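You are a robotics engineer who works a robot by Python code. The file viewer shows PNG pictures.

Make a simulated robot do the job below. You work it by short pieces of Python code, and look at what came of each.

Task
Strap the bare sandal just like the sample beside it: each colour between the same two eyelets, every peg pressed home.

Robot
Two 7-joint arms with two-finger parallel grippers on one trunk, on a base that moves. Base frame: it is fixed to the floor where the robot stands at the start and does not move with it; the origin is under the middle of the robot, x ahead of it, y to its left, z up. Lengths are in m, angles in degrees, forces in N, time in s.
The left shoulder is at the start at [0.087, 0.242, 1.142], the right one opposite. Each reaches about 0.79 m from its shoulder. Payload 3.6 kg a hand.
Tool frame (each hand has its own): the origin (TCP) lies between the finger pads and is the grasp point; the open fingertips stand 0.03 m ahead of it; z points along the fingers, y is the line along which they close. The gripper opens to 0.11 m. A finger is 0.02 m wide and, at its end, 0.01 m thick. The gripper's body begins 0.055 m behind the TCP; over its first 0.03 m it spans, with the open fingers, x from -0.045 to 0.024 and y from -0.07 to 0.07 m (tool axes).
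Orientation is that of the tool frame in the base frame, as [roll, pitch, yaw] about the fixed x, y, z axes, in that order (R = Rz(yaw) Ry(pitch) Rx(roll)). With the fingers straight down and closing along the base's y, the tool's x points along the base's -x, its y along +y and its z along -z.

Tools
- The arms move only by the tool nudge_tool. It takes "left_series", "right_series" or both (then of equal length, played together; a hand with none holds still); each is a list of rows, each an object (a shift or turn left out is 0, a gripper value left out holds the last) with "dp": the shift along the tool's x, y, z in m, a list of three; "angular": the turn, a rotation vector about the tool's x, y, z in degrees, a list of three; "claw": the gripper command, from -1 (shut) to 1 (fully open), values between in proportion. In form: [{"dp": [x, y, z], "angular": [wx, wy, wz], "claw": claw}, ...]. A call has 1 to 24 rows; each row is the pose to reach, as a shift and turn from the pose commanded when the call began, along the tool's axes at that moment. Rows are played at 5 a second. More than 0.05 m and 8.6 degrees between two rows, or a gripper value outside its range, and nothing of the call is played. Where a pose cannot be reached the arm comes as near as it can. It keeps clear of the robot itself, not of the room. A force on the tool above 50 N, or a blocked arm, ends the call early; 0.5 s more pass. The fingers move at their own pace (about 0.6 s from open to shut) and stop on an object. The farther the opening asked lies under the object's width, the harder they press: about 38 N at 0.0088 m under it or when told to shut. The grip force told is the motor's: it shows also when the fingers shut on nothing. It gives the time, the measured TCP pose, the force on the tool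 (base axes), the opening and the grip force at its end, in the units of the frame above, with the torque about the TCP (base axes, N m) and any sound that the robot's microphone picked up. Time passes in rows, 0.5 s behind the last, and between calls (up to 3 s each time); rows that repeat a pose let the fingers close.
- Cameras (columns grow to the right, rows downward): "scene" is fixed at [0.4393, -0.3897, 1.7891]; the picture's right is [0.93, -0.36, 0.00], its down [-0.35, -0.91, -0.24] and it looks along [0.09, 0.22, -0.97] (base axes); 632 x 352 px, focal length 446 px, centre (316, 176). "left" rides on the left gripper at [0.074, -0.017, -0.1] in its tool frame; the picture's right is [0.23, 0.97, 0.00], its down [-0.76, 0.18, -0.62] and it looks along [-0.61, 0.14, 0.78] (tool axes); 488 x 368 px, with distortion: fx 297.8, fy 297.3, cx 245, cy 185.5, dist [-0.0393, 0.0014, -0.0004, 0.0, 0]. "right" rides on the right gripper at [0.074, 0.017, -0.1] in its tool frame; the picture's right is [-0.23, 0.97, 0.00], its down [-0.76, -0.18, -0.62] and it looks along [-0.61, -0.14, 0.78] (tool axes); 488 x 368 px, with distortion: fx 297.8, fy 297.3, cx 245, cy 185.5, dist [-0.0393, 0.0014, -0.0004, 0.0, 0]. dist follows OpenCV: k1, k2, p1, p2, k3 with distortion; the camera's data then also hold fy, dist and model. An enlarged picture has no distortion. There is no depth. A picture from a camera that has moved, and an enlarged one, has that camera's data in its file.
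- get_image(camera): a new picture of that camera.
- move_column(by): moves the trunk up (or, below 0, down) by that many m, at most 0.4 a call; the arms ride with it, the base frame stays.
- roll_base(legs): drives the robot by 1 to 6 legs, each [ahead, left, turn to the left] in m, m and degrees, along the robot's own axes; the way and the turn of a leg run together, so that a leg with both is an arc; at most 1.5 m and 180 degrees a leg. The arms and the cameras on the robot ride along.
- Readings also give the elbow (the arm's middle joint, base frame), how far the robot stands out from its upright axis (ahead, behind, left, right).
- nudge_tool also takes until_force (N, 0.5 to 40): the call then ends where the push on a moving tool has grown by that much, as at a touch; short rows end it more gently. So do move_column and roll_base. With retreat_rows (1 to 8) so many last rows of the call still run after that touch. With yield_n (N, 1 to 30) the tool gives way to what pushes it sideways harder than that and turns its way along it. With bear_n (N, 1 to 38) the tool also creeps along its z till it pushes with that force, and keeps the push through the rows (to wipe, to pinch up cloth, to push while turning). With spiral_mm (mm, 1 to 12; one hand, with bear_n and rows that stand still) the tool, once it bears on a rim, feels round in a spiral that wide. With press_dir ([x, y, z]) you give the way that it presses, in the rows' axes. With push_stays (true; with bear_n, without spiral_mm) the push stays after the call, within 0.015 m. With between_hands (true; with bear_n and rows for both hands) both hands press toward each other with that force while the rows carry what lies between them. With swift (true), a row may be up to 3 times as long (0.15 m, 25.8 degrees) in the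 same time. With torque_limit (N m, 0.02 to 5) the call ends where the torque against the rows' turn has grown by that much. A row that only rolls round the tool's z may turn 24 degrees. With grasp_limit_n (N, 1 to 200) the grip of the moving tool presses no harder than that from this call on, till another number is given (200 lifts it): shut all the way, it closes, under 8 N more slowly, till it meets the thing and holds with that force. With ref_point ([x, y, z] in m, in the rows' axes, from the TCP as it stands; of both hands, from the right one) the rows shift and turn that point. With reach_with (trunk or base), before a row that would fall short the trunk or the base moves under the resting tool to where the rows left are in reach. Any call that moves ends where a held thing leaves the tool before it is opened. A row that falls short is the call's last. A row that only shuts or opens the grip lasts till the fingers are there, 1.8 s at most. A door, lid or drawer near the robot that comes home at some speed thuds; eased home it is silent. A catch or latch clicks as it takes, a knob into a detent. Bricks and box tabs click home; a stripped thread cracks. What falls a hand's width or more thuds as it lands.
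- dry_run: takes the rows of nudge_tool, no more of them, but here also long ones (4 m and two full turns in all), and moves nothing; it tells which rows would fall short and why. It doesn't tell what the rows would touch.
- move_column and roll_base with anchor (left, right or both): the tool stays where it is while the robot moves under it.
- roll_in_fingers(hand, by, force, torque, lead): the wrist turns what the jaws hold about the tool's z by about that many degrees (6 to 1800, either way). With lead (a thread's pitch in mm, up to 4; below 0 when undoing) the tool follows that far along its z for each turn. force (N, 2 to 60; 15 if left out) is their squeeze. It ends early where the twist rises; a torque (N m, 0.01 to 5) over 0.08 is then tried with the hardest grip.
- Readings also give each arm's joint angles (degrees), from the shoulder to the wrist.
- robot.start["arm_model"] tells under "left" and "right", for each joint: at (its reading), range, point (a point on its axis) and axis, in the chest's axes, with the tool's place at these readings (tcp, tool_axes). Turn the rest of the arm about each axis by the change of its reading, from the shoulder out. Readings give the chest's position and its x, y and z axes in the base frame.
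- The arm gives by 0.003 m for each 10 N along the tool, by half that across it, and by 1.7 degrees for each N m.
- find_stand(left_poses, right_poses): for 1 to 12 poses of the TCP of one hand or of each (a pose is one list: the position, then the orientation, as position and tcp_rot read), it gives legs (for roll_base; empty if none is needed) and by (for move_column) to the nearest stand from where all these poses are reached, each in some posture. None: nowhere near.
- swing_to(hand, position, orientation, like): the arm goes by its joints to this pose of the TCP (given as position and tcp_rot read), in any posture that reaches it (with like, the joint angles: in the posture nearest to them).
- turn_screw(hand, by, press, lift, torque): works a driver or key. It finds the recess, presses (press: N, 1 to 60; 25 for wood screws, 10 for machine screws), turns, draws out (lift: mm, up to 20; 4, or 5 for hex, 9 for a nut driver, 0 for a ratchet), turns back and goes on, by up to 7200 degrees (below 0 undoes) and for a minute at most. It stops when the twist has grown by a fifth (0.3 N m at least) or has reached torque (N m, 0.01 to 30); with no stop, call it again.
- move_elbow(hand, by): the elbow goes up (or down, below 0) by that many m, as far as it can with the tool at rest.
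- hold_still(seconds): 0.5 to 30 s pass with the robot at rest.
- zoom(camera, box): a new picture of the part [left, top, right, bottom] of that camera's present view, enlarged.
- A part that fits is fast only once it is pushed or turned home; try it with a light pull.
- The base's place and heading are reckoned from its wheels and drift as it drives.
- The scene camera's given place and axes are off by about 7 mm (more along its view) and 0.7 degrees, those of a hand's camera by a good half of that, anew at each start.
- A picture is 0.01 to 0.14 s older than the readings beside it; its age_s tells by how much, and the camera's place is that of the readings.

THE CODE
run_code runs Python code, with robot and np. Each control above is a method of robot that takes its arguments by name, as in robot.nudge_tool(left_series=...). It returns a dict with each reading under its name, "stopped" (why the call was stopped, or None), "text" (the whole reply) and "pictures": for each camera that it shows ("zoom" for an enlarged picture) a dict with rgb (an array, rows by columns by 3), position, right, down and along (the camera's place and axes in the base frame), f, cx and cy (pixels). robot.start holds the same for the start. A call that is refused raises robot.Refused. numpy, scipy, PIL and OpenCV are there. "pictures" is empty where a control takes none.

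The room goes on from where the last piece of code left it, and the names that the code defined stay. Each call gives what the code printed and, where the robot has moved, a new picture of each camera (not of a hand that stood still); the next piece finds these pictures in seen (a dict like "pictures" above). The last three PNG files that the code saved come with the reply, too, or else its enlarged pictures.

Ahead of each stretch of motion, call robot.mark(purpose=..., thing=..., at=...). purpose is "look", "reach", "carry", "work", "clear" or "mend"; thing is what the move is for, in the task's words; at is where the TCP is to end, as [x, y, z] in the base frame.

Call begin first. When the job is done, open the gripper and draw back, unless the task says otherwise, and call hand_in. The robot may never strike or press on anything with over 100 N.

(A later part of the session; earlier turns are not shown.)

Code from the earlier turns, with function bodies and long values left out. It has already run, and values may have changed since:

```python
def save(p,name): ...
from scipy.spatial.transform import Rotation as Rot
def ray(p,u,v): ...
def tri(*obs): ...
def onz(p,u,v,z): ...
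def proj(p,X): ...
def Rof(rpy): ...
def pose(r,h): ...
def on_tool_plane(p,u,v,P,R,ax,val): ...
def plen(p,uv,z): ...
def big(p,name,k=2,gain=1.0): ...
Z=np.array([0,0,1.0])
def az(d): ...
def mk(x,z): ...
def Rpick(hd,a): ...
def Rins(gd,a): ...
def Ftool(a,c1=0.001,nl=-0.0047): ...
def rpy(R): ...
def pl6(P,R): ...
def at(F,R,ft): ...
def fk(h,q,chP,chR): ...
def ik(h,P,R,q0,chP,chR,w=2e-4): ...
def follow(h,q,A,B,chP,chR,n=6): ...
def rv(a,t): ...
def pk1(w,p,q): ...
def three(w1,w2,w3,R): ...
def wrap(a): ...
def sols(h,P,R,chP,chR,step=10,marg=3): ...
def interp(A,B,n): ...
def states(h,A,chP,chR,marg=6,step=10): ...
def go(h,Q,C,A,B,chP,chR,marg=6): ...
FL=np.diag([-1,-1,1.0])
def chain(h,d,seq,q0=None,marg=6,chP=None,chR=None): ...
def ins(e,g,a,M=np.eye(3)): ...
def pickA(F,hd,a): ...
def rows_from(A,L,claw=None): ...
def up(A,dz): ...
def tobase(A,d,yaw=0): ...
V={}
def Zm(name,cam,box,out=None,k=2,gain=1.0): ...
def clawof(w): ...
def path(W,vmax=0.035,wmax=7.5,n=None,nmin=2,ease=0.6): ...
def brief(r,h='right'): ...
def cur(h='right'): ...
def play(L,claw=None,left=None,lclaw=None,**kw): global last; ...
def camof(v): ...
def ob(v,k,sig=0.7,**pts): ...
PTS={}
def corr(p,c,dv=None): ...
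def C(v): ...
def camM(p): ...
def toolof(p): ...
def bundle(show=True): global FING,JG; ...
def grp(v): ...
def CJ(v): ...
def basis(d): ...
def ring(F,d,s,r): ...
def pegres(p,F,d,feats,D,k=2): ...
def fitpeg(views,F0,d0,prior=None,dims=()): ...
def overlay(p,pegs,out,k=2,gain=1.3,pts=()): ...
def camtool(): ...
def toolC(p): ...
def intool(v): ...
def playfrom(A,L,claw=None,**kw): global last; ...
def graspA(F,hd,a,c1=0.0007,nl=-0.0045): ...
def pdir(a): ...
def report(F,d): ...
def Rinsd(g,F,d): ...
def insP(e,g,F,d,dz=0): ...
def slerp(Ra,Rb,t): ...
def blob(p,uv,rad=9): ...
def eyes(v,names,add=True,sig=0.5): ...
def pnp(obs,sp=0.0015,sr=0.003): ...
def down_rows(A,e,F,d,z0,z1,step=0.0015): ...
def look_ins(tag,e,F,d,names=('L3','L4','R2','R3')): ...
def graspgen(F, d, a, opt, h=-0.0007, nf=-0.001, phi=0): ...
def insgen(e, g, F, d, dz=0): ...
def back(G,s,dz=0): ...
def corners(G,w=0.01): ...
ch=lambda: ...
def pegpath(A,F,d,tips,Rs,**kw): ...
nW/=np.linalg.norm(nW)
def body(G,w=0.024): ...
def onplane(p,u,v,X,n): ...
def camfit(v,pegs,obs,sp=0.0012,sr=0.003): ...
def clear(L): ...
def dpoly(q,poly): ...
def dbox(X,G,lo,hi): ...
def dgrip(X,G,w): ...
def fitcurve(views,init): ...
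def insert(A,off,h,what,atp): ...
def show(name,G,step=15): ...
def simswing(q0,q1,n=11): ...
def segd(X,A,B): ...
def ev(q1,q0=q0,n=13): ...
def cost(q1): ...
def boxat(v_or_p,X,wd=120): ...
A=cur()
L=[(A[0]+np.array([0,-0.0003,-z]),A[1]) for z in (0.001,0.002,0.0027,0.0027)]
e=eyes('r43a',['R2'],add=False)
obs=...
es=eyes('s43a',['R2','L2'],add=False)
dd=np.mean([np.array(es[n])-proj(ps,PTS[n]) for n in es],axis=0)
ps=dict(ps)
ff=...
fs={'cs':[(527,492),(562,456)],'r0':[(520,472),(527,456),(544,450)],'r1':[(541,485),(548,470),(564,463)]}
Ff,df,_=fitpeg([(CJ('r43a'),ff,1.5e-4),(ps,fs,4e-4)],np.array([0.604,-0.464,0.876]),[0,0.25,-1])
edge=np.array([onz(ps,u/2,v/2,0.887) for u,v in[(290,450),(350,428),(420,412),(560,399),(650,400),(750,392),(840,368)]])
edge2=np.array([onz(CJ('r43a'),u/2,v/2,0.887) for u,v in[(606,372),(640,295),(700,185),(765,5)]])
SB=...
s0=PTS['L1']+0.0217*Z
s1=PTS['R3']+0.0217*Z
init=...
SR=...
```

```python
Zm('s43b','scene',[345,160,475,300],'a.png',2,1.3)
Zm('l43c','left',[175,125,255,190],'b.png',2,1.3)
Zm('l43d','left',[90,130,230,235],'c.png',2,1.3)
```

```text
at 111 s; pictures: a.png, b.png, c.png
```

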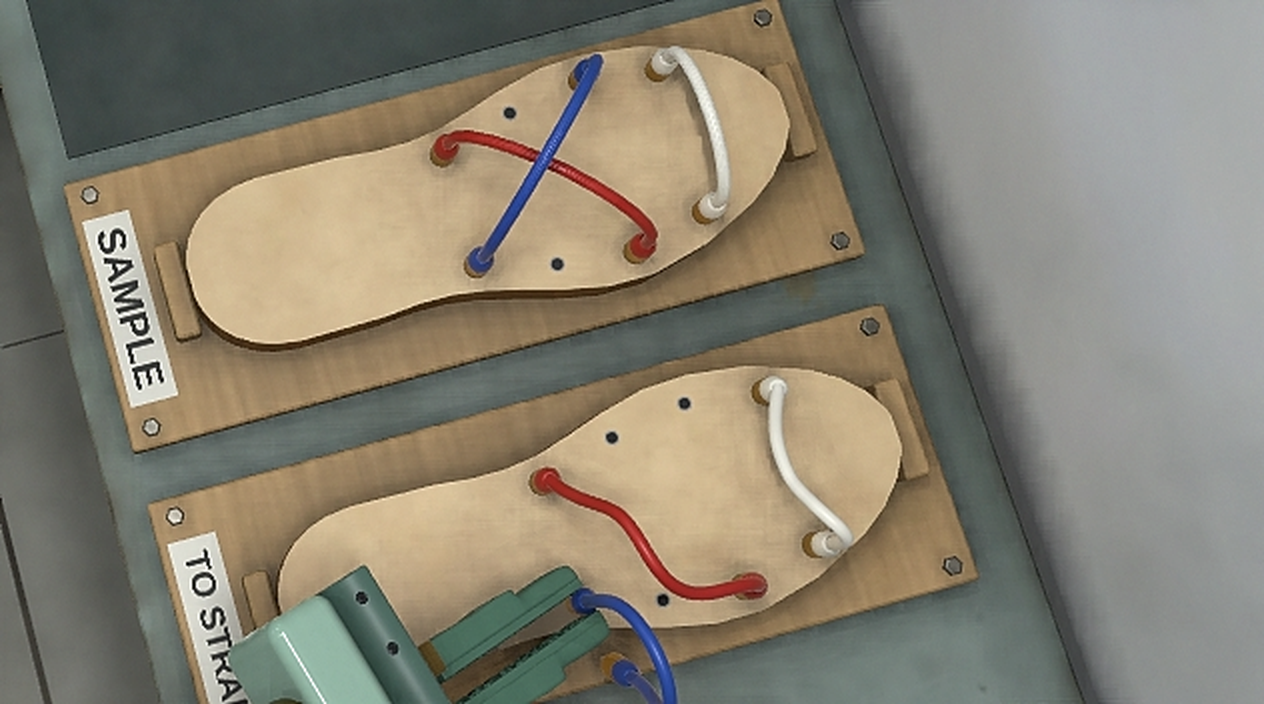

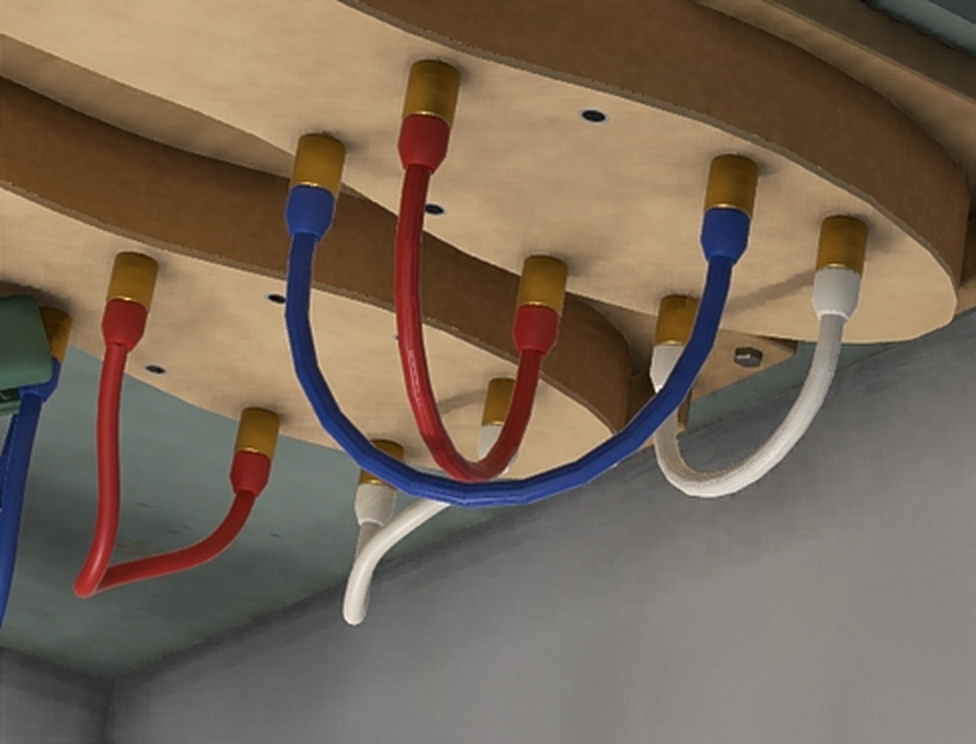

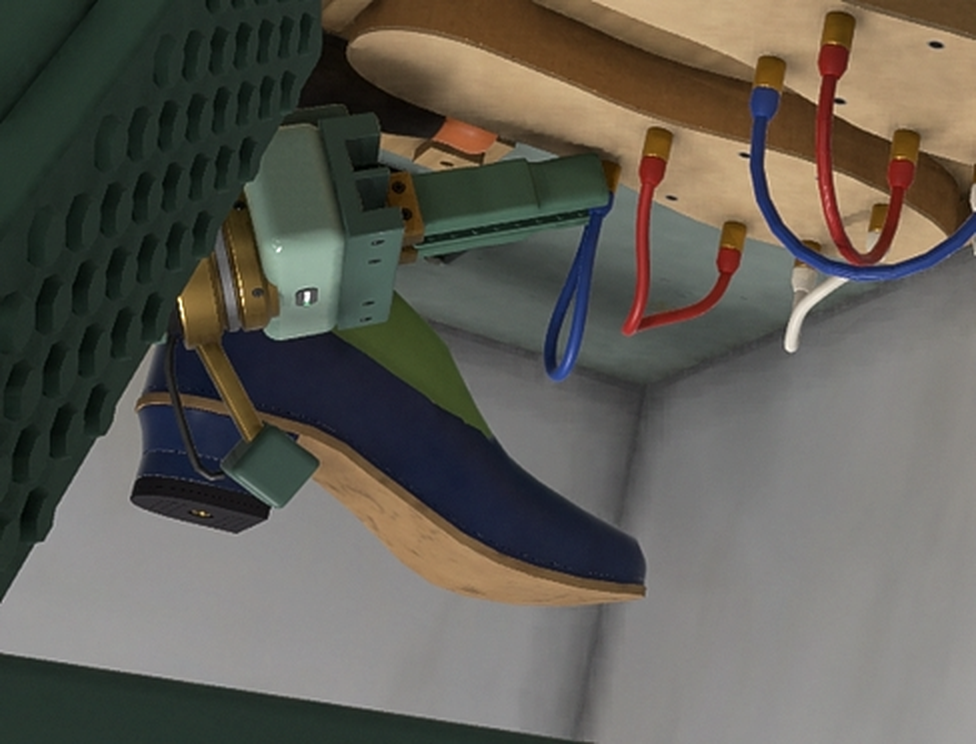

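```python
ps2=C('s43b');pl=CJ('l43c')
def arch(a,b,h):
    t=np.linspace(0,np.pi,7);return [a+(b-a)*(1-np.cos(x))/2+h*np.sin(x)*Z for x in t]
SW=fitcurve([(ps2,[(775,420),(785,465),(812,500),(843,530)]),(pl,[(480,478),(430,505),(385,540),(362,580),(354,615),(360,570)])],arch(PTS['L4']+0.0217*Z,PTS['R4']+0.0217*Z,0.03));print(SW[::4].round(3))
sh=np.array([0.015,0.1355,0])
sp={n:onz(ps2,u/2,v/2,0.887) for n,(u,v) in dict(L1=(440,154),R1=(476,265),L3=(580,77),R3=(636,249),L4=(657,68),R4=(704,211)).items()};print({k:v.round(3) for k,v in sp.items()})
sB=fitcurve([(ps2,[(505,228),(545,160),(585,85)]),(pl,[(297,300),(315,385),(375,460),(470,492),(570,475),(660,410),(705,330)])],arch(sp['R1']+0.0217*Z,sp['L3']+0.0217*Z,0.05))
sR=fitcurve([(ps2,[(470,135),(530,153),(600,190),(648,230)]),(pl,[(408,260),(412,370),(440,445),(475,470),(510,430)])],arch(sp['L1']+0.0217*Z,sp['R3']+0.0217*Z,0.04))
sW=fitcurve([(ps2,[(685,60),(710,115),(722,185)]),(pl,[(820,370),(780,445),(715,485),(675,460)])],arch(sp['L4']+0.0217*Z,sp['R4']+0.0217*Z,0.03))
print([x[:,2].max().round(3) for x in(sB,sR,sW)])
def pegpts(F,d=-Z): return np.array([F-d*s for s in np.arange(0.002,0.02,0.003)])
SAMP=np.vstack([sB,sR,sW]);SAMPP=np.vstack([pegpts(v) for v in sp.values()])
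OWNP=np.vstack([pegpts(PTS[n]) for n in('L1','R3','L4','R4')]);P1=pegpts(PTS['R1'])
ex=np.arange(0.556,0.665,0.002);ey=np.interp(ex,edge[:,0],edge[:,1]);SOLE=np.array([[x,y+o,z] for x,y in zip(ex,ey) for o,z in[(0,0.87),(0,0.876),(0,0.882),(0,0.887),(0.003,0.887),(0.006,0.887),(0.01,0.887)]])
def shoe(G):
    out=[]
    for cz,r in((-0.19,0.05),(-0.14,0.045)):
        w=G[0]+G[1][:,2]*cz;q=np.array([np.clip(w[0],0.465,0.71),min(w[1],-0.60),min(w[2],1.02)]);out.append(np.linalg.norm(w-q)-r)
    return min(out)
def grip(F,d,g,a,h=-0.001,nl=-0.003):
    # option A; hand toward azimuth g, angle a to the peg's axis; low corner at axial h, the tip edge's middle at normal nl
    n=az(g)-d*(az(g)@d);n/=np.linalg.norm(n);s,c_=np.sin(np.radians(a)),np.cos(np.radians(a))
    x=s*d+c_*n;z=c_*d-s*n;R=mk(x,z);mid=F+(h-0.01*s)*d+nl*n
    return mid-0.03*z,R@FL
print('grasp: a,g: sole, first peg, loop, red, shoe (mm)')
for a in(20,30,40,50,60):
    for g in(-190,-175,-160,-145,-130,-110,-90,-70,-50):
        G=grip(Ff,df,g,a,nl=-0.002);w=0.016
        print(a,g,[round(float(x)*1e3) for x in(dgrip(SOLE,G,w).min(),dgrip(P1,G,w).min()-0.005,dgrip(SB,G,w).min()-0.003,dgrip(SR,G,w).min()-0.003,shoe(G))],end=' | ')
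    print()
print('L3: a,g: red, white, own pegs, sample, wall, shoe')
for a in(20,30,40,50):
    for g in range(-220,140,20):
        G=grip(PTS['L3'],-Z,g,a,nl=-0.002);w=0.018;B=np.vstack(list(body(G,w).values()))
        print(a,g,[round(float(x)*1e3) for x in(dgrip(SR,G,w).min()-0.003,dgrip(SW,G,w).min()-0.003,dgrip(OWNP,G,w).min()-0.005,dgrip(SAMP,G,w).min()-0.003,0.851-(B@nW).max(),shoe(G))],end=' | ')
    print()
```

```text
len 0.096 cost 3.3
[[ 0.701 -0.389  0.909]
 [ 0.694 -0.396  0.915]
 [ 0.689 -0.405  0.92 ]
 [ 0.686 -0.416  0.925]
 [ 0.686 -0.426  0.931]
 [ 0.689 -0.436  0.936]
 [ 0.692 -0.444  0.936]
 [ 0.693 -0.447  0.928]
 [ 0.693 -0.448  0.917]]
{'L1': array([ 0.619, -0.253,  0.887]), 'R1': array([ 0.614, -0.3  ,  0.887]), 'L3': array([ 0.685, -0.244,  0.887]), 'R3': array([ 0.677, -0.318,  0.887]), 'L4': array([ 0.716, -0.252,  0.887]), 'R4': array([ 0.709, -0.313,  0.887])}
len 0.159 cost 13.2
len 0.138 cost 5.0
len 0.095 cost 4.6
[np.float64(0.963), np.float64(0.952), np.float64(0.939)]
grasp: a,g: sole, first peg, loop, red, shoe (mm)
20 -190 [0, 2, -3, 17, 64] | 20 -175 [0, 5, -3, 23, 50] | 20 -160 [0, 5, -3, 31, 36] | 20 -145 [0, 4, 0, 38, 22] | 20 -130 [0, 4, 2, 42, 11] | 20 -110 [3, 9, 1, 35, 1] | 20 -90 [0, 13, 1, 30, -4] | 20 -70 [0, 14, 2, 21, -3] | 20 -50 [0, 10, 2, 13, 5] | 
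30 -190 [0, 2, 2, 24, 69] | 30 -175 [0, 5, 5, 32, 45] | 30 -160 [0, 6, 4, 39, 20] | 30 -145 [0, 5, 4, 45, -1] | 30 -130 [1, 5, 4, 43, -16] | 30 -110 [5, 10, 3, 38, -25] | 30 -90 [0, 14, 3, 32, -29] | 30 -70 [0, 14, 4, 28, -31] | 30 -50 [0, 11, 4, 18, -25] | 
40 -190 [0, 2, 5, 32, 74] | 40 -175 [0, 6, 5, 39, 38] | 40 -160 [0, 6, 5, 44, 4] | 40 -145 [1, 6, 4, 46, -26] | 40 -130 [4, 6, 4, 42, -42] | 40 -110 [6, 11, 4, 39, -50] | 40 -90 [1, 16, 4, 34, -50] | 40 -70 [0, 16, 5, 31, -50] | 40 -50 [0, 12, 5, 22, -50] | 
50 -190 [0, 2, 5, 39, 79] | 50 -175 [0, 6, 5, 43, 37] | 50 -160 [0, 7, 5, 47, -4] | 50 -145 [2, 6, 5, 46, -41] | 50 -130 [5, 8, 5, 42, -50] | 50 -110 [8, 13, 5, 39, -50] | 50 -90 [3, 17, 5, 36, -50] | 50 -70 [1, 18, 5, 31, -50] | 50 -50 [0, 14, 5, 25, -37] | 
60 -190 [0, 2, 5, 42, 91] | 60 -175 [0, 7, 5, 46, 48] | 60 -160 [0, 7, 5, 48, 3] | 60 -145 [3, 7, 5, 47, -42] | 60 -130 [6, 9, 5, 43, -50] | 60 -110 [10, 15, 5, 39, -50] | 60 -90 [5, 19, 5, 38, -50] | 60 -70 [1, 19, 5, 32, -50] | 60 -50 [0, 16, 5, 26, -37] | 
L3: a,g: red, white, own pegs, sample, wall, shoe
20 -220 [21, 17, 11, 14, 102, 212] | 20 -200 [11, 19, 15, 26, 92, 195] | 20 -180 [4, 12, 14, 36, 88, 176] | 20 -160 [13, 5, 10, 37, 83, 157] | 20 -140 [14, 1, 4, 41, 81, 139] | 20 -120 [10, 1, 3, 46, 86, 124] | 20 -100 [5, -3, 2, 51, 87, 116] | 20 -80 [10, -3, -1, 48, 61, 116] | 20 -60 [23, 3, 2, 43, 39, 124] | 20 -40 [31, 8, 8, 38, 21, 139] | 20 -20 [41, 3, 12, 35, 11, 157] | 20 0 [44, -3, 10, 36, 10, 177] | 20 20 [45, -3, 6, 30, 17, 195] | 20 40 [45, -2, -1, 18, 33, 212] | 20 60 [41, 1, 1, 17, 54, 224] | 20 80 [37, 1, 3, 21, 79, 231] | 20 100 [34, 6, 5, 21, 95, 231] | 20 120 [29, 12, 5, 21, 103, 224] | 
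30 -220 [22, 17, 12, 5, 120, 228] | 30 -200 [11, 20, 16, 20, 123, 203] | 30 -180 [0, 15, 15, 36, 120, 175] | 30 -160 [-1, 8, 10, 39, 111, 143] | 30 -140 [0, 2, 5, 41, 102, 112] | 30 -120 [-2, 1, 6, 46, 99, 90] | 30 -100 [-3, -3, 3, 51, 88, 79] | 30 -80 [6, -3, -1, 48, 51, 79] | 30 -60 [20, -1, -2, 42, 18, 91] | 30 -40 [32, 2, 4, 40, -8, 118] | 30 -20 [42, -3, 8, 37, -23, 150] | 30 0 [44, -3, 6, 36, -25, 179] | 30 20 [47, -3, 2, 21, -13, 206] | 30 40 [45, -2, -4, 16, 9, 229] | 30 60 [41, 1, 1, 3, 40, 246] | 30 80 [39, 3, 4, 10, 77, 256] | 30 100 [37, 8, 5, 5, 99, 256] | 30 120 [30, 12, 6, 7, 112, 246] | 
40 -220 [21, 17, 13, 1, 121, 243] | 40 -200 [9, 20, 17, 13, 126, 210] | 40 -180 [-2, 16, 16, 36, 128, 173] | 40 -160 [-3, 10, 11, 39, 122, 126] | 40 -140 [-3, 4, 5, 41, 119, 86] | 40 -120 [-3, 1, 6, 46, 108, 57] | 40 -100 [-3, -3, 4, 51, 90, 42] | 40 -80 [4, -3, -1, 48, 42, 42] | 40 -60 [18, -3, -5, 42, -1, 61] | 40 -40 [30, -3, 0, 39, -34, 101] | 40 -20 [43, -3, 4, 38, -53, 147] | 40 0 [45, -3, 2, 36, -56, 184] | 40 20 [49, -3, -1, 14, -42, 218] | 40 40 [45, -2, -4, 13, -13, 246] | 40 60 [41, 1, 1, -3, 28, 267] | 40 80 [40, 6, 6, -2, 75, 279] | 40 100 [37, 9, 5, -3, 103, 279] | 40 120 [32, 11, 7, -3, 118, 267] | 
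50 -220 [19, 17, 14, -3, 122, 256] | 50 -200 [6, 19, 15, 8, 127, 218] | 50 -180 [-3, 16, 17, 35, 129, 169] | 50 -160 [-3, 12, 12, 39, 123, 113] | 50 -140 [-3, 6, 6, 42, 120, 63] | 50 -120 [-3, 1, 6, 47, 114, 26] | 50 -100 [-3, -3, 6, 52, 92, 7] | 50 -80 [3, -3, -1, 49, 35, 7] | 50 -60 [15, -3, -5, 43, -17, 38] | 50 -40 [30, -3, -5, 40, -57, 93] | 50 -20 [43, -3, 1, 39, -80, 147] | 50 0 [46, -3, -2, 36, -82, 191] | 50 20 [49, -3, -5, 11, -66, 230] | 50 40 [45, -2, -4, -2, -31, 262] | 50 60 [41, 2, 1, -3, 17, 286] | 50 80 [41, 7, 7, -3, 73, 300] | 50 100 [38, 8, 5, -3, 107, 300] | 50 120 [32, 11, 8, -3, 119, 285] |
at 111 s; pictures: none, as the robot has not moved
```

```python
print('board edge',[onz(ps,u/2,v/2,0.86).round(4) for u,v in[(400,550),(620,488),(900,412)]])
Fs=np.array([0.603,-0.472,0.8755]);ds=np.array([-0.03,0.12,-0.99]);ds/=np.linalg.norm(ds)
G2=grip(Fs,ds,-191,27,h=-0.0015,nl=-0.003)
Fq,dq=G2[1].T@(Fs-G2[0]),G2[1].T@ds;report(Fq,dq)
OBST={'sole':(SOLE,0),'P1':(P1,0.005),'free':(pegpts(Ff,df),0.005),'loop':(SB,0.003),'red':(SR,0.003),'white':(SW,0.003),'own':(OWNP,0.005),'samp':(SAMP,0.003)}
def cl(G,w,keys=('sole','P1','free','loop','red')):
    B=np.vstack(list(body(G,w).values()))
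    return {k:round(float(dgrip(OBST[k][0],G,w).min()-OBST[k][1])*1e3) for k in keys},'shoe',round(shoe(G)*1e3),'wall',round((0.851-(B@nW).max())*1e3),'low',corners(G,w)[:,2].min().round(4).item()
G2a=(G2[0]+np.array([0,-0.0005,0.0135]),G2[1]);G2p=(G2a[0]+0.024*az(169)+0.004*Z,G2[1])
print(G2[0],cl(G2,0.016));print(cl(G2a,0.026));print(cl(G2p,0.026))
A=cur();A1=up(A,0.006);A2=back(A1,0.02)
def tipof(G): return G[0]+0.03*G[1][:,2]
def fromtip(t,R): return (t-0.03*R[:,2],R)
Wt=[(tipof(A1),A[1]),(tipof(A2),A[1]),(tipof(G2p)*0.6+tipof(A2)*0.4+np.array([-0.006,0,0.006]),slerp(A[1],G2[1],0.55)),(tipof(G2p),G2[1])]
Lr=[fromtip(*x) for x in path(Wt,vmax=0.012,wmax=7.5)]
print(len(Lr))
for X in Lr: print(tipof(X).round(3),cl(X,0.02))
for g in(-40,-45,-50,-55):
    I2=insgen(PTS['L3'],g,Fq,dq);print(g,cl(I2,0.009,('red','white','own','samp')),cl(I2,0.018,('white','own'))[0])
I2=insgen(PTS['L3'],-45,Fq,dq)
mid=insgen(np.array([0.648,-0.452,0.952]),-115,Fq,dq)
chain('right',None,[('A2',A2),('pre',G2p),('G2',G2),('up',up(G2,0.04)),('mid',mid),('hov',up(I2,0.03)),('I2',I2)],marg=2,**ch())
LL=[A1]+Lr+[G2a,G2,up(G2,0.04),mid,up(I2,0.03),I2]
print(len(LL));print(robot.dry_run(right_series=rows_from(A,LL))['text'][:1200])
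```

```text
board edge [array([ 0.5746, -0.4676,  0.86  ]), array([ 0.6201, -0.4726,  0.86  ]), array([ 0.6782, -0.4795,  0.86  ])]
a 27.0  side tilt 0.0 | +x corner h -10.4 n -11.6 | -x corner h -1.6 n 5.6
[ 0.5936 -0.474   0.9086] ({'sole': 3, 'P1': 8, 'free': -4, 'loop': -1, 'red': 21}, 'shoe', 79, 'wall', 158, 'low', 0.8753)
({'sole': 5, 'P1': 4, 'free': 3, 'loop': 2, 'red': 19}, 'shoe', 81, 'wall', 158, 'low', 0.8882)
({'sole': 9, 'P1': 7, 'free': 13, 'loop': 9, 'red': 37}, 'shoe', 86, 'wall', 182, 'low', 0.8922)
12
[ 0.592 -0.437  0.905] ({'sole': 9, 'P1': 6, 'free': 12, 'loop': 7, 'red': 20}, 'shoe', 94, 'wall', 200, 'low', 0.8958)
[ 0.585 -0.438  0.909] ({'sole': 12, 'P1': 10, 'free': 18, 'loop': 9, 'red': 25}, 'shoe', 95, 'wall', 206, 'low', 0.8992)
[ 0.58  -0.439  0.911] ({'sole': 14, 'P1': 16, 'free': 23, 'loop': 14, 'red': 30}, 'shoe', 95, 'wall', 212, 'low', 0.9017)
[ 0.578 -0.442  0.911] ({'sole': 14, 'P1': 17, 'free': 24, 'loop': 15, 'red': 32}, 'shoe', 94, 'wall', 213, 'low', 0.902)
[ 0.577 -0.446  0.911] ({'sole': 15, 'P1': 17, 'free': 25, 'loop': 15, 'red': 35}, 'shoe', 93, 'wall', 214, 'low', 0.902)
[ 0.576 -0.451  0.911] ({'sole': 15, 'P1': 16, 'free': 26, 'loop': 14, 'red': 38}, 'shoe', 91, 'wall', 214, 'low', 0.9016)
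[ 0.575 -0.456  0.91 ] ({'sole': 16, 'P1': 15, 'free': 26, 'loop': 13, 'red': 41}, 'shoe', 89, 'wall', 215, 'low', 0.9014)
[ 0.576 -0.46   0.909] ({'sole': 16, 'P1': 13, 'free': 25, 'loop': 11, 'red': 44}, 'shoe', 89, 'wall', 215, 'low', 0.9008)
[ 0.577 -0.463  0.907] ({'sole': 15, 'P1': 10, 'free': 22, 'loop': 10, 'red': 44}, 'shoe', 89, 'wall', 213, 'low', 0.8988)
[ 0.579 -0.466  0.904] ({'sole': 13, 'P1': 9, 'free': 19, 'loop': 10, 'red': 42}, 'shoe', 88, 'wall', 203, 'low', 0.8964)
[ 0.581 -0.468  0.901] ({'sole': 11, 'P1': 9, 'free': 15, 'loop': 11, 'red': 40}, 'shoe', 87, 'wall', 190, 'low', 0.8941)
[ 0.583 -0.469  0.899] ({'sole': 10, 'P1': 10, 'free': 11, 'loop': 11, 'red': 39}, 'shoe', 86, 'wall', 182, 'low', 0.8925)
-40 ({'red': 35, 'white': 4, 'own': 6, 'samp': 42}, 'shoe', 124, 'wall', 1, 'low', 0.8885) {'white': 5, 'own': 6}
-45 ({'red': 32, 'white': 4, 'own': 5, 'samp': 43}, 'shoe', 118, 'wall', 6, 'low', 0.8885) {'white': 5, 'own': 5}
-50 ({'red': 28, 'white': 4, 'own': 4, 'samp': 43}, 'shoe', 112, 'wall', 12, 'low', 0.8885) {'white': 4, 'own': 4}
-55 ({'red': 25, 'white': 3, 'own': 2, 'samp': 43}, 'shoe', 106, 'wall', 18, 'low', 0.8885) {'white': 3, 'own': 2}
    A2 4 21 [ 124.  119. -136.  128. -142.   17.   20.]
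    pre 3 97 [ 147.  100. -141.  118. -129.   77.   14.]
    G2 10 157 [ 121.   91. -123.  112. -122.   65.   20.]
    up 11 224 [  15.  100.  -18.  113. -111.   59.   22.]
    mid 13 377 [-35. 110.  31.  83. -69.  76. -92.]
    hov FAIL
19
every row is in reach
at 111 s; pictures: scene
```

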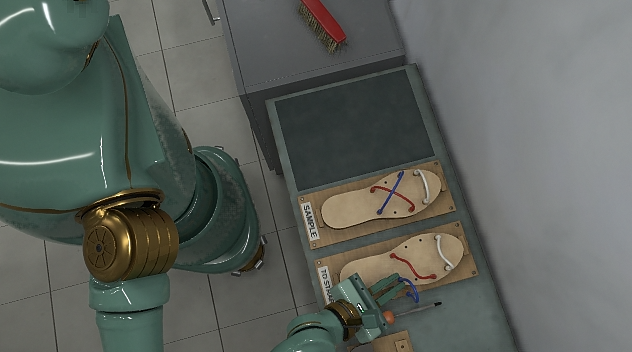

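```python
c=ch()
def show2(name,G,step=20):
    S=sols('right',G[0],G[1],c['chP'],c['chR'],step=step,marg=0)
    print(name,G[0].round(3),Rot.from_matrix(G[1]).as_euler('xyz',degrees=True).round(1))
    for q,e in S: print('   ',q.round(0),e.round(2))
show2('G2',G2);show2('mid',mid)
for g in(-45,-60,-80): show2('I%d'%g,insgen(PTS['L3'],g,Fq,dq))
r=robot.dry_run(right_series=rows_from(A,LL));print({k:v for k,v in r.items() if k!='pictures'})
```

```text
G2 [ 0.594 -0.474  0.909] [-172.9  -23.8  -13.9]
    [   4.   65.   12.  112.   92.  -95. -123.] [ 0.23 -0.53  1.02]
    [   4.   65.   12.  112. -145.   95.   -1.] [ 0.23 -0.53  1.02]
    [  12.   50.   18.  112.   92. -115. -123.] [ 0.25 -0.49  0.96]
    [  20.   35.   25.  112.   92. -136. -122.] [ 0.29 -0.43  0.91]
    [  28.   21.   33.  112.   94. -157. -120.] [ 0.33 -0.37  0.89]
    [ 28.  21.  33. 112. 137. 157. -76.] [ 0.33 -0.37  0.89]
    [  64.  -10.   67.  112.   87.  148. -124.] [ 0.48 -0.21  0.97]
    [  80.  -15.   83.  112.   -2. -127.  147.] [ 0.51 -0.19  1.04]
    [  80.  -15.   83.  112.   88.  127. -123.] [ 0.51 -0.19  1.04]
    [  96.  -14.   99.  112.  -24. -107.  126.] [ 0.53 -0.19  1.12]
    [  96.  -14.   99.  112.   88.  107. -122.] [ 0.53 -0.19  1.12]
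    [112. -10. 114. 112. -42. -86. 109.] [ 0.53 -0.22  1.2 ]
    [ 112.  -10.  114.  112.   88.   86. -121.] [ 0.53 -0.22  1.2 ]
    [126.  -1. 128. 112. -57. -66.  96.] [ 0.51 -0.26  1.27]
    [ 126.   -1.  128.  112.   87.   66. -120.] [ 0.51 -0.26  1.27]
    [137.  10. 139. 112. -70. -46.  85.] [ 0.48 -0.31  1.31]
    [ 137.   10.  139.  112.   86.   46. -119.] [ 0.48 -0.31  1.31]
    [ -24.  143.  -24.  112. -118.   -7.   91.] [ 0.38 -0.44  1.33]
    [-24. 143. -24. 112.  59.   7. -92.] [ 0.38 -0.44  1.33]
    [ -17.  128.  -17.  112.  104.  -15. -136.] [ 0.33 -0.49  1.3 ]
    [-17. 128. -17. 112. -84.  15.  37.] [ 0.33 -0.49  1.3 ]
    [  -9.  113.  -12.  112.   96.  -35. -128.] [ 0.29 -0.53  1.25]
    [  -9.  113.  -12.  112. -102.   35.   34.] [ 0.29 -0.53  1.25]
    [   4.   97.  -13.  112.   94.  -55. -126.] [ 0.25 -0.55  1.18]
    [   4.   97.  -13.  112. -115.   55.   25.] [ 0.25 -0.55  1.18]
    [  -8.   81.   11.  112.   93.  -75. -124.] [ 0.23 -0.55  1.1 ]
    [  -8.   81.   11.  112. -129.   75.   14.] [ 0.23 -0.55  1.1 ]
mid [ 0.644 -0.462  0.985] [180. -27.  65.]
    [  53.   66.  -22.   83.  133. -118.  162.] [ 0.33 -0.52  1.07]
    [  53.   66.  -22.   83. -127.  118.  -97.] [ 0.33 -0.52  1.07]
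    [  47.   54.   -2.   83. -157.  141. -113.] [ 0.35 -0.49  1.02]
    [ 106.   -2.   96.   83.  -30. -136.   87.] [ 0.53 -0.26  1.18]
    [106.  -2.  96.  83.  48. 136. 165.] [ 0.53 -0.26  1.18]
    [ 118.    1.  112.   83.  -58. -114.   73.] [ 0.52 -0.28  1.24]
    [130.   8. 126.  83. -82. -96.  68.] [ 0.5  -0.31  1.28]
    [ 130.    8.  126.   83.   41.   96. -170.] [ 0.5  -0.31  1.28]
    [ 139.   16.  140.   83. -104.  -80.   68.] [ 0.46 -0.35  1.32]
    [ 139.   16.  140.   83.   30.   80. -157.] [ 0.46 -0.35  1.32]
    [ -28.  141.  -15.   83. -153.  -62.   89.] [ 0.39 -0.44  1.32]
    [ -28.  141.  -15.   83.   -7.   62. -125.] [ 0.39 -0.44  1.32]
    [ -25.  129.   -1.   83.  -32.   63. -108.] [ 0.36 -0.49  1.29]
    [-29. 116.  17.  83. 162. -70. 123.] [ 0.33 -0.52  1.24]
    [-29. 116.  17.  83. -57.  70. -96.] [ 0.33 -0.52  1.24]
    [ 131.   75. -128.   83.  147.  -83.  138.] [ 0.32 -0.54  1.19]
    [ 131.   75. -128.   83.  -80.   83.  -90.] [ 0.32 -0.54  1.19]
    [-49. 105.  52.  83. 147. -83. 138.] [ 0.32 -0.54  1.19]
    [-49. 105.  52.  83. -80.  83. -90.] [ 0.32 -0.54  1.19]
    [ 79.  76. -63.  83. 138. -99. 151.] [ 0.32 -0.54  1.13]
    [  79.   76.  -63.   83. -103.   99.  -90.] [ 0.32 -0.54  1.13]
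I-45 [ 0.677 -0.389  0.92 ] [180. -27. 135.]
    [  76.   43.  -49.   54.  148. -153.  118.] [ 0.45 -0.44  1.07]
    [  76.   43.  -49.   54. -161.  153.  170.] [ 0.45 -0.44  1.07]
    [  90.   -4.   82.   54.   -9. -159.   65.] [ 0.53 -0.25  1.1 ]
    [ 90.  -4.  82.  54.  31. 159. 105.] [ 0.53 -0.25  1.1 ]
    [  98.   -4.  100.   54.  -45. -137.   47.] [ 0.53 -0.25  1.13]
    [ 98.  -4. 100.  54.  31. 137. 123.] [ 0.53 -0.25  1.13]
    [ 107.   -1.  118.   54.  -72. -122.   40.] [ 0.53 -0.26  1.17]
    [107.  -1. 118.  54.  24. 122. 135.] [ 0.53 -0.26  1.17]
    [ 113.    5.  136.   54.  -96. -110.   38.] [ 0.53 -0.29  1.2 ]
    [113.   5. 136.  54.  13. 110. 147.] [ 0.53 -0.29  1.2 ]
    [ 111.   43. -128.   54.  -79.  108. -170.] [ 0.46 -0.44  1.17]
    [  99.   47. -102.   54.  158. -119.   90.] [ 0.45 -0.45  1.14]
    [  99.   47. -102.   54. -102.  119. -170.] [ 0.45 -0.45  1.14]
    [  87.   47.  -75.   54.  150. -133.  103.] [ 0.45 -0.45  1.1 ]
I-60 [ 0.675 -0.39   0.92 ] [180. -27. 120.]
    [  72.   47.  -47.   60.  143. -141.  124.] [ 0.43 -0.46  1.06]
    [  72.   47.  -47.   60. -146.  141. -165.] [ 0.43 -0.46  1.06]
    [  89.   -4.   82.   60.   -1. -162.   79.] [ 0.53 -0.25  1.09]
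    [ 89.  -4.  82.  60.  34. 162. 113.] [ 0.53 -0.25  1.09]
    [  99.   -4.  100.   60.  -39. -137.   57.] [ 0.53 -0.25  1.13]
    [ 99.  -4. 100.  60.  37. 137. 133.] [ 0.53 -0.25  1.13]
    [ 108.   -1.  118.   60.  -67. -120.   47.] [ 0.53 -0.26  1.18]
    [108.  -1. 118.  60.  31. 120. 145.] [ 0.53 -0.26  1.18]
    [ 115.    5.  135.   60.  -91. -107.   45.] [ 0.52 -0.29  1.21]
    [115.   5. 135.  60.  21. 107. 157.] [ 0.52 -0.29  1.21]
    [ -58.  140.   25.   60.  -49.   91. -158.] [ 0.46 -0.43  1.22]
    [ 114.   48. -132.   60.  -71.   98. -152.] [ 0.44 -0.46  1.18]
    [ 101.   52. -104.   60.  157. -109.   99.] [ 0.43 -0.47  1.14]
    [ 101.   52. -104.   60.  -93.  109. -151.] [ 0.43 -0.47  1.14]
    [  85.   52.  -74.   60.  148. -123.  111.] [ 0.43 -0.47  1.1 ]
    [  85.   52.  -74.   60. -118.  123. -154.] [ 0.43 -0.47  1.1 ]
I-80 [ 0.671 -0.392  0.92 ] [-180.  -27.  100.]
    [  66.   53.  -42.   70.  136. -126.  135.] [ 0.4  -0.48  1.05]
    [  66.   53.  -42.   70. -133.  126. -133.] [ 0.4  -0.48  1.05]
    [  57.   44.  -19.   70.  135. -148.  149.] [ 0.41 -0.45  1.01]
    [  88.   -6.   81.   70.    7. -163.   94.] [ 0.53 -0.24  1.08]
    [ 88.  -6.  81.  70.  40. 163. 127.] [ 0.53 -0.24  1.08]
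    [  99.   -6.   99.   70.  -33. -135.   68.] [ 0.53 -0.24  1.14]
    [ 99.  -6.  99.  70.  46. 135. 146.] [ 0.53 -0.24  1.14]
    [ 109.   -3.  117.   70.  -61. -116.   56.] [ 0.53 -0.25  1.18]
    [109.  -3. 117.  70.  41. 116. 159.] [ 0.53 -0.25  1.18]
    [ 118.    3.  133.   70.  -85. -100.   52.] [ 0.52 -0.28  1.22]
    [118.   3. 133.  70.  33. 100. 170.] [ 0.52 -0.28  1.22]
    [ -51.  136.   19.   70.  -38.   76. -138.] [ 0.44 -0.45  1.23]
    [ 120.   53. -138.   70.  -61.   83. -129.] [ 0.42 -0.48  1.2 ]
    [ -60.  127.   42.   70.  -61.   83. -129.] [ 0.42 -0.48  1.2 ]
    [ 103.   59. -107.   70.  152.  -94.  112.] [ 0.4  -0.5   1.15]
    [ 103.   59. -107.   70.  -84.   94. -125.] [ 0.4  -0.5   1.15]
    [  82.   59.  -72.   70.  142. -108.  124.] [ 0.4 -0.5  1.1]
    [  82.   59.  -72.   70. -107.  108. -126.] [ 0.4 -0.5  1.1]
{'stopped': None, 'text': 'every row is in reach', 'every row is in reach': ''}
at 111 s; pictures: scene
```

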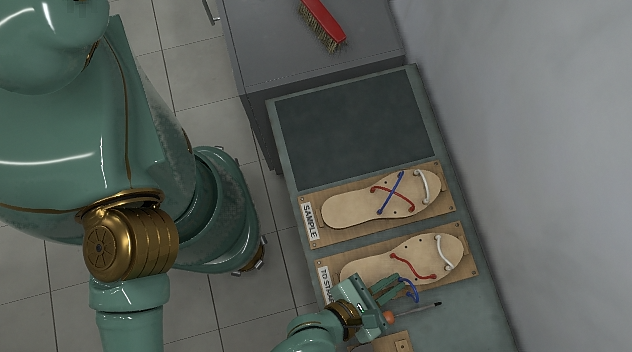

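```python
G2=grip(Fs,ds,-191,26,h=-0.0015,nl=-0.0045)
Fq,dq=G2[1].T@(Fs-G2[0]),G2[1].T@ds;report(Fq,dq)
for g in(-50,-55): I2=insgen(PTS['L3'],g,Fq,dq);print(g,cl(I2,0.009,('red','white','own','samp')))
G2a=(G2[0]+np.array([0,-0.0005,0.0135]),G2[1]);G2p=(G2a[0]+0.024*az(169)+0.004*Z,G2[1])
print(cl(G2,0.016),cl(G2a,0.026),cl(G2p,0.026))
A=cur();A1=up(A,0.002);A2=back(A1,0.02,0.003)
Wt=[(tipof(A),A[1]),(tipof(A2),A[1]),(tipof(G2p)*0.6+tipof(A2)*0.4+np.array([-0.007,0,0.006]),slerp(A[1],G2[1],0.55)),(tipof(G2p),G2[1])]
Lr=[fromtip(*x) for x in path(Wt,vmax=0.012,wmax=7.5)]
off=0.0033
L=[up(A,off*0.8),up(A,off),up(A,off)]+[up(X,off) for X in Lr]+[up(G2p,off)]
cw=[clawof(0.018)]*(3+len(Lr)-4)+[clawof(0.026)]*5
print(len(L),[min(cl(X,0.018)[0].values()) for X in Lr])
dr=robot.dry_run(right_series=rows_from(A,L))['text'];print(dr[:900])
if dr.startswith('every row'):
    robot.mark(purpose='reach',thing='blue strap, second peg (letting go of the first)',at=[float(x) for x in G2[0]])
    playfrom(A,L,claw=cw)
    print(G2p[0])
    V['r44']=robot.get_image(camera='right')['pictures']['right'];V['l44']=robot.get_image(camera='left')['pictures']['left']
    big(V['r44'],'c.png',2,1.1)
    Zm('r44a','right',boxat(C('r44'),Ff+np.array([0,0.008,0.008]),130),'a.png',2,1.4)
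    Zm('l44a','left',[150,135,210,180],'b.png',2,1.3)
```

```text
a 26.0  side tilt -0.0 | +x corner h -10.1 n -13.2 | -x corner h -1.6 n 4.2
-50 ({'red': 28, 'white': 6, 'own': 5, 'samp': 42}, 'shoe', 115, 'wall', 15, 'low', 0.8885)
-55 ({'red': 24, 'white': 5, 'own': 4, 'samp': 42}, 'shoe', 110, 'wall', 21, 'low', 0.8885)
({'sole': 2, 'P1': 8, 'free': -5, 'loop': -1, 'red': 20}, 'shoe', 78, 'wall', 153, 'low', 0.8752) ({'sole': 5, 'P1': 4, 'free': 3, 'loop': 1, 'red': 17}, 'shoe', 80, 'wall', 153, 'low', 0.8881) ({'sole': 9, 'P1': 7, 'free': 11, 'loop': 8, 'red': 36}, 'shoe', 85, 'wall', 177, 'low', 0.8921)
16 [4, 8, 13, 13, 14, 14, 13, 12, 10, 9, 10, 10]
every row is in reach
t 114.0 stopped None | right [0.5743, -0.4707, 0.9252] [-173.2, -21.5, -13.7] F [-0.2, -0.3, 0.6] T [0.0, -0.01, -0.02] w 0.0256 g 0.1 q [103.6, 94.5, -102.1, 116.2, -121.8, 71.5, 17.2] el [0.2238, -0.5542, 1.1427]
  > right joints allow a turn about the tool's z of: [150.0, -190.0]
[ 0.5719 -0.4703  0.926 ]
at 114 s; pictures: scene, right, c.png, a.png, b.png
```

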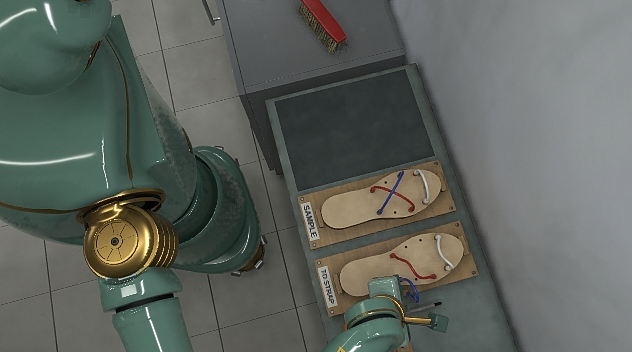

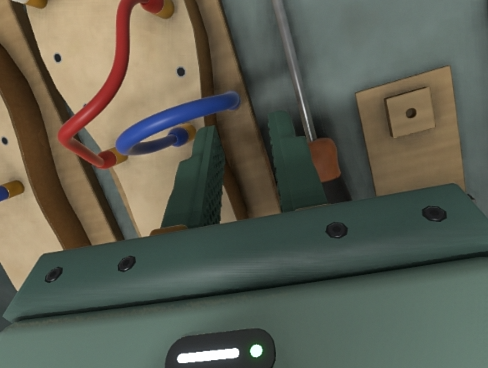

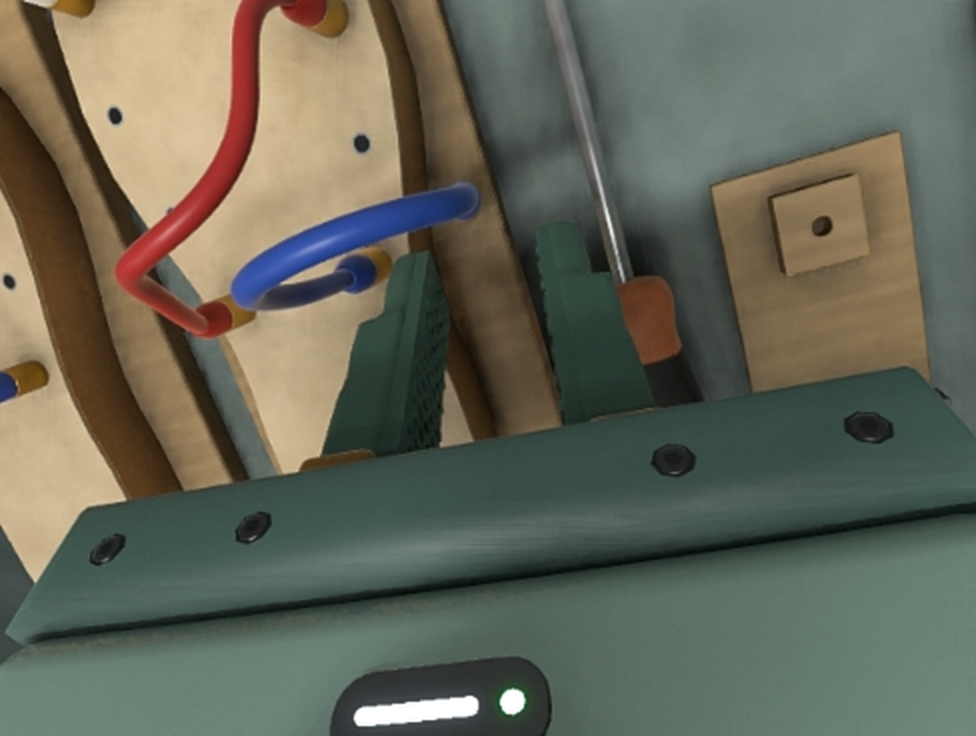

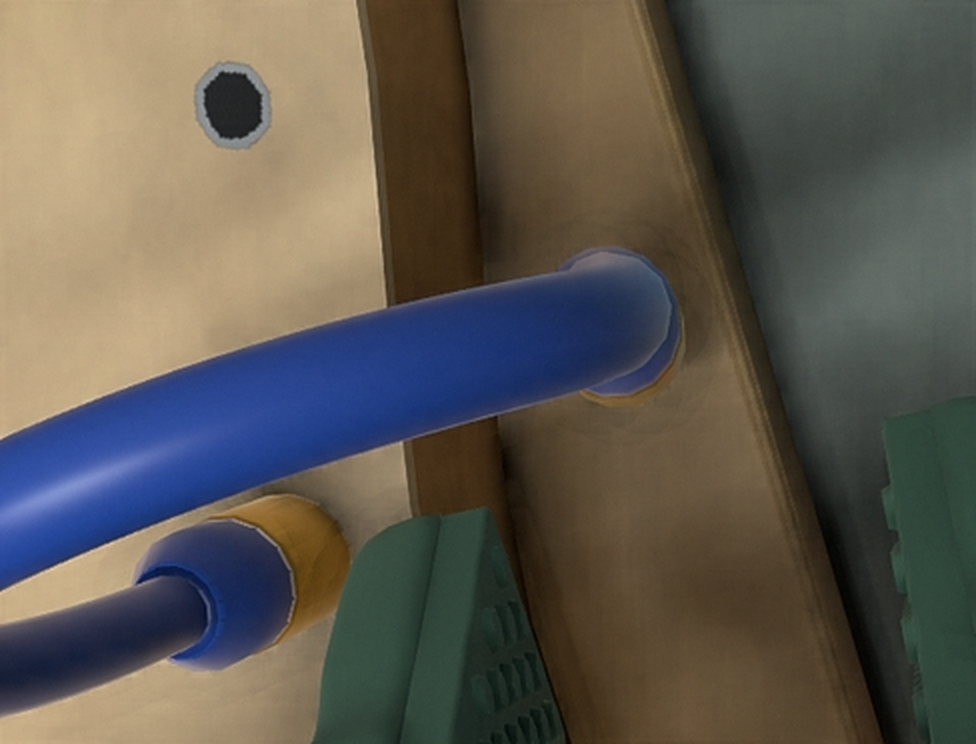

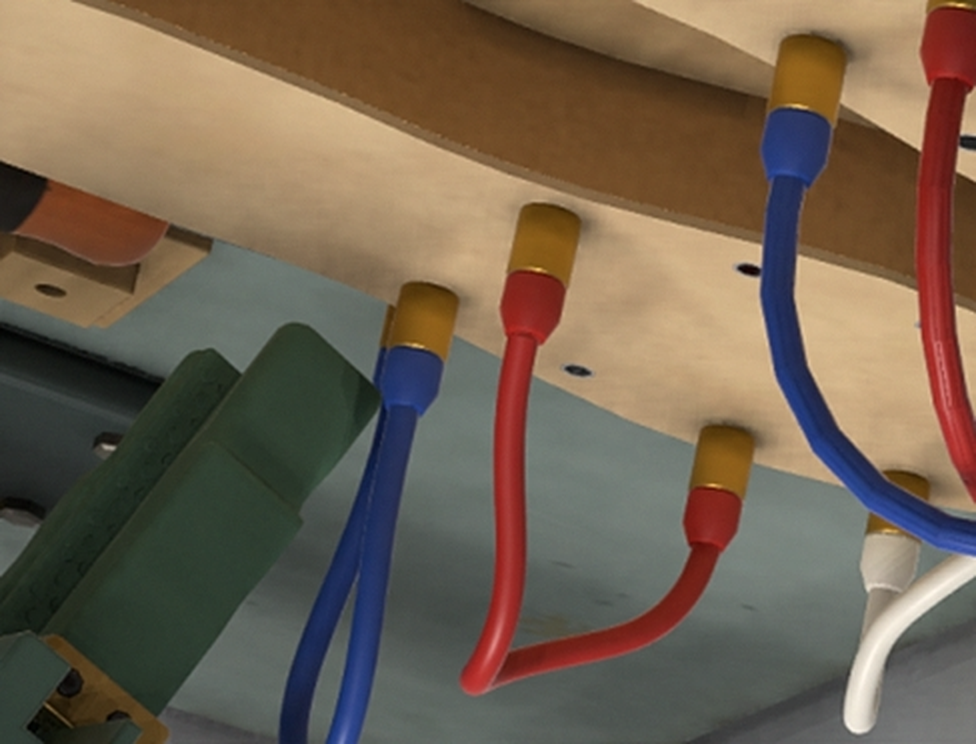

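```python
e=eyes('r44a',['R2'],add=False)
Zm('r44b','right',[0,40,150,153],None);e2=eyes('r44b',['L3','sR2'],add=False)
obs=[('r44a','R2',e['R2'],0.7)]+[('r44b',n,e2[n],0.7) for n in e2]
P,R=camfit('r44a',[('r44a',PTS['R1'],-Z,{'r0':[(276,494),(310,500),(338,524),(350,555)],'r1':[(226,516),(262,527),(286,556),(294,594),(284,632)]})],obs)
print(P,cur()[0])
el=eyes('l44a',['R2','L2'],add=False);pnp([('l44a',n,el[n],1.0) for n in el])
ff={'r0':[(600,404),(622,406),(655,395),(678,365),(685,330)],'r2':[(570,260),(605,247),(640,255),(668,280),(680,320),(668,365),(625,395)]}
fl={'cs':[(386,312),(381,345)],'r1':[(384,348)]}
F4,d4,_=fitpeg([(CJ('r44a'),ff,2e-4),(CJ('l44a'),fl,3e-4)],Ff,df,prior=lambda F,d:np.r_[((F+0.0136*d)[2]-0.8613)/0.0005,(d-df)/0.05])
print((F4-Ff)*1e3)
overlay(CJ('r44a'),[(F4,d4),(PTS['R1'],-Z)],'a.png',pts=list(SB[::2]));overlay(CJ('l44a'),[(F4,d4)],'b.png',pts=list(SB[::2]))
```

```text
R2 [116.6  52.7] off mm [0.6 1. ] size mm [4.6 5.4]
L3 [191.8  67.2] off mm [1.  1.1] size mm [5.4 6.4]
jit [-0.5 -0.6 -0.7] [-0.    0.01  0.03] res [-0.7 -0.4 -0.3  0.1  0.1 -0.5  0.1  0.4 -1.2  0.4 -0.8  0.1  0.2]
[ 0.5742 -0.469   0.9234] [ 0.5743 -0.4707  0.9252]
R2 [288.7 185.5] off mm [0.3 0. ] size mm [4.7 1.8]
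jit [-0.1 -0.  -0. ] [ 0.   -0.01 -0.  ] res [-0. -0.]
F [ 0.6044 -0.464   0.8746] d [-0.0401  0.2164 -0.9755] az 100.5 el -77.3 sd mm [0.12 0.18 0.27] deg [0.6 0.7] rms [0.07, 0.2] {}
[ 0.0263 -0.0992  0.0819]
at 114 s; pictures: a.png, b.png
```

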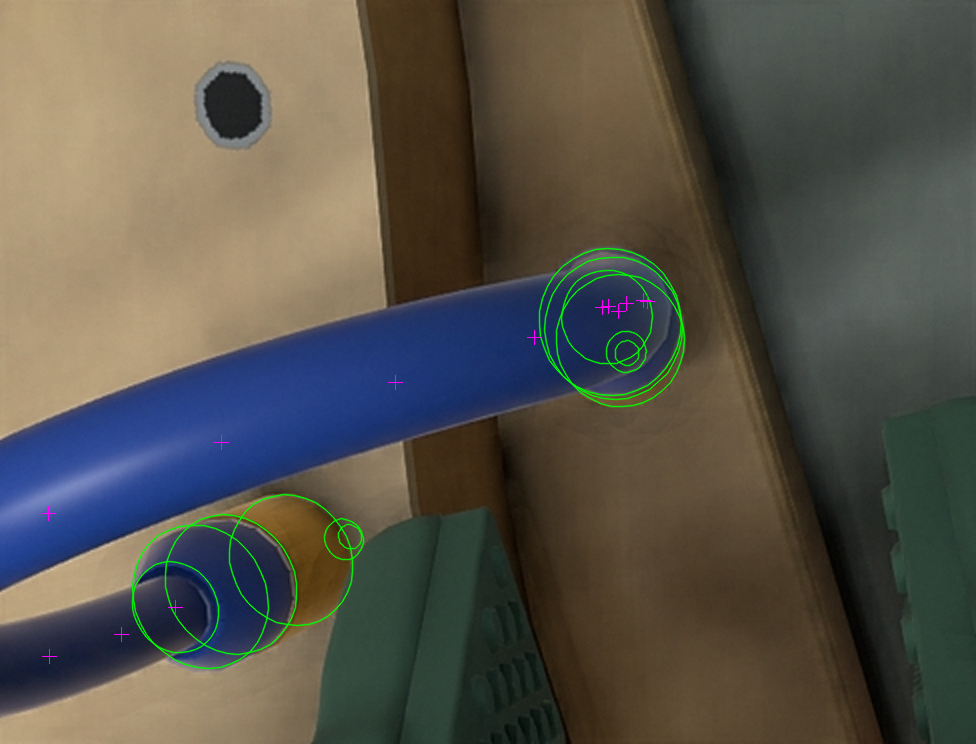

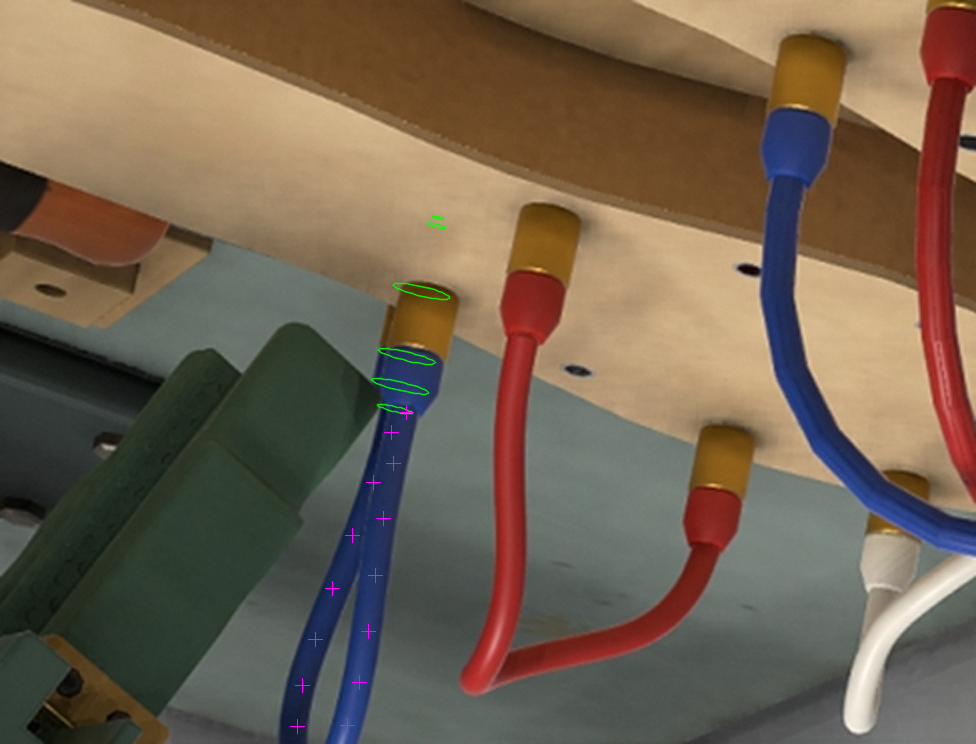

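```python
Fs=np.array([0.6032,-0.4745,0.8755]);G2=grip(Fs,ds,-191,26,h=-0.0015,nl=-0.0045)
A=(P,R);Ga=(G2[0]+np.array([0,0.0008,0.0142]),G2[1])
print(cl(Ga,0.026),cl(G2,0.015))
Rm=G2[1];L=[(A[0]*0.7+Ga[0]*0.3+0.0008*Z,Rm),(A[0]*0.35+Ga[0]*0.65+0.0005*Z,Rm),(A[0]*0.1+Ga[0]*0.9,Rm),Ga,(Ga[0]+np.array([0,-0.001,-0.0005]),Rm),(G2[0]+np.array([0,-0.0005,0.011]),Rm),up(G2,0.007),up(G2,0.0035),up(G2,0.001),up(G2,0.0005)]
cw=[None,None,None]+[clawof(0.015)]*7
for X,w in zip(L,[0.026]*4+[0.015]*6): print(cl(X,w))
playfrom(A,L,claw=cw,until_force=4)
V['r45']=robot.get_image(camera='right')['pictures']['right'];V['l45']=robot.get_image(camera='left')['pictures']['left']
Zm('r45a','right',boxat(C('r45'),Fs+np.array([0.004,0.008,0.008]),150),'a.png',2,1.4)
Zm('l45a','left',[155,140,200,174],'b.png',2,1.3)
```

```text
({'sole': 6, 'P1': 5, 'free': 2, 'loop': 2, 'red': 17}, 'shoe', 79, 'wall', 153, 'low', 0.8888) ({'sole': 5, 'P1': 11, 'free': -5, 'loop': -3, 'red': 20}, 'shoe', 76, 'wall', 153, 'low', 0.8753)
({'sole': 7, 'P1': 6, 'free': 6, 'loop': 5, 'red': 29}, 'shoe', 84, 'wall', 168, 'low', 0.8901)
({'sole': 7, 'P1': 6, 'free': 4, 'loop': 5, 'red': 23}, 'shoe', 82, 'wall', 161, 'low', 0.8895)
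({'sole': 6, 'P1': 5, 'free': 2, 'loop': 3, 'red': 19}, 'shoe', 80, 'wall', 155, 'low', 0.8889)
({'sole': 6, 'P1': 5, 'free': 2, 'loop': 2, 'red': 17}, 'shoe', 79, 'wall', 153, 'low', 0.8888)
({'sole': 9, 'P1': 11, 'free': -5, 'loop': -2, 'red': 22}, 'shoe', 78, 'wall', 153, 'low', 0.889)
({'sole': 8, 'P1': 11, 'free': -5, 'loop': -3, 'red': 22}, 'shoe', 77, 'wall', 153, 'low', 0.8863)
({'sole': 7, 'P1': 11, 'free': -5, 'loop': -3, 'red': 23}, 'shoe', 77, 'wall', 153, 'low', 0.8823)
({'sole': 6, 'P1': 11, 'free': -5, 'loop': -3, 'red': 23}, 'shoe', 76, 'wall', 153, 'low', 0.8788)
({'sole': 5, 'P1': 11, 'free': -5, 'loop': -3, 'red': 21}, 'shoe', 76, 'wall', 153, 'low', 0.8763)
({'sole': 5, 'P1': 11, 'free': -5, 'loop': -3, 'red': 20}, 'shoe', 76, 'wall', 153, 'low', 0.8758)
t 116.7 stopped None | right [0.5947, -0.4805, 0.9098] [-173.0, -23.3, -13.7] F [0.8, 0.6, 0.6] T [-0.01, 0.02, 0.02] w 0.0149 g 0.2 q [101.5, 91.3, -102.9, 111.2, -120.4, 65.6, 17.9] el [0.2444, -0.5558, 1.1423]
  > right joints allow a turn about the tool's z of: [150.0, -190.0]
at 117 s; pictures: scene, right, a.png, b.png
```

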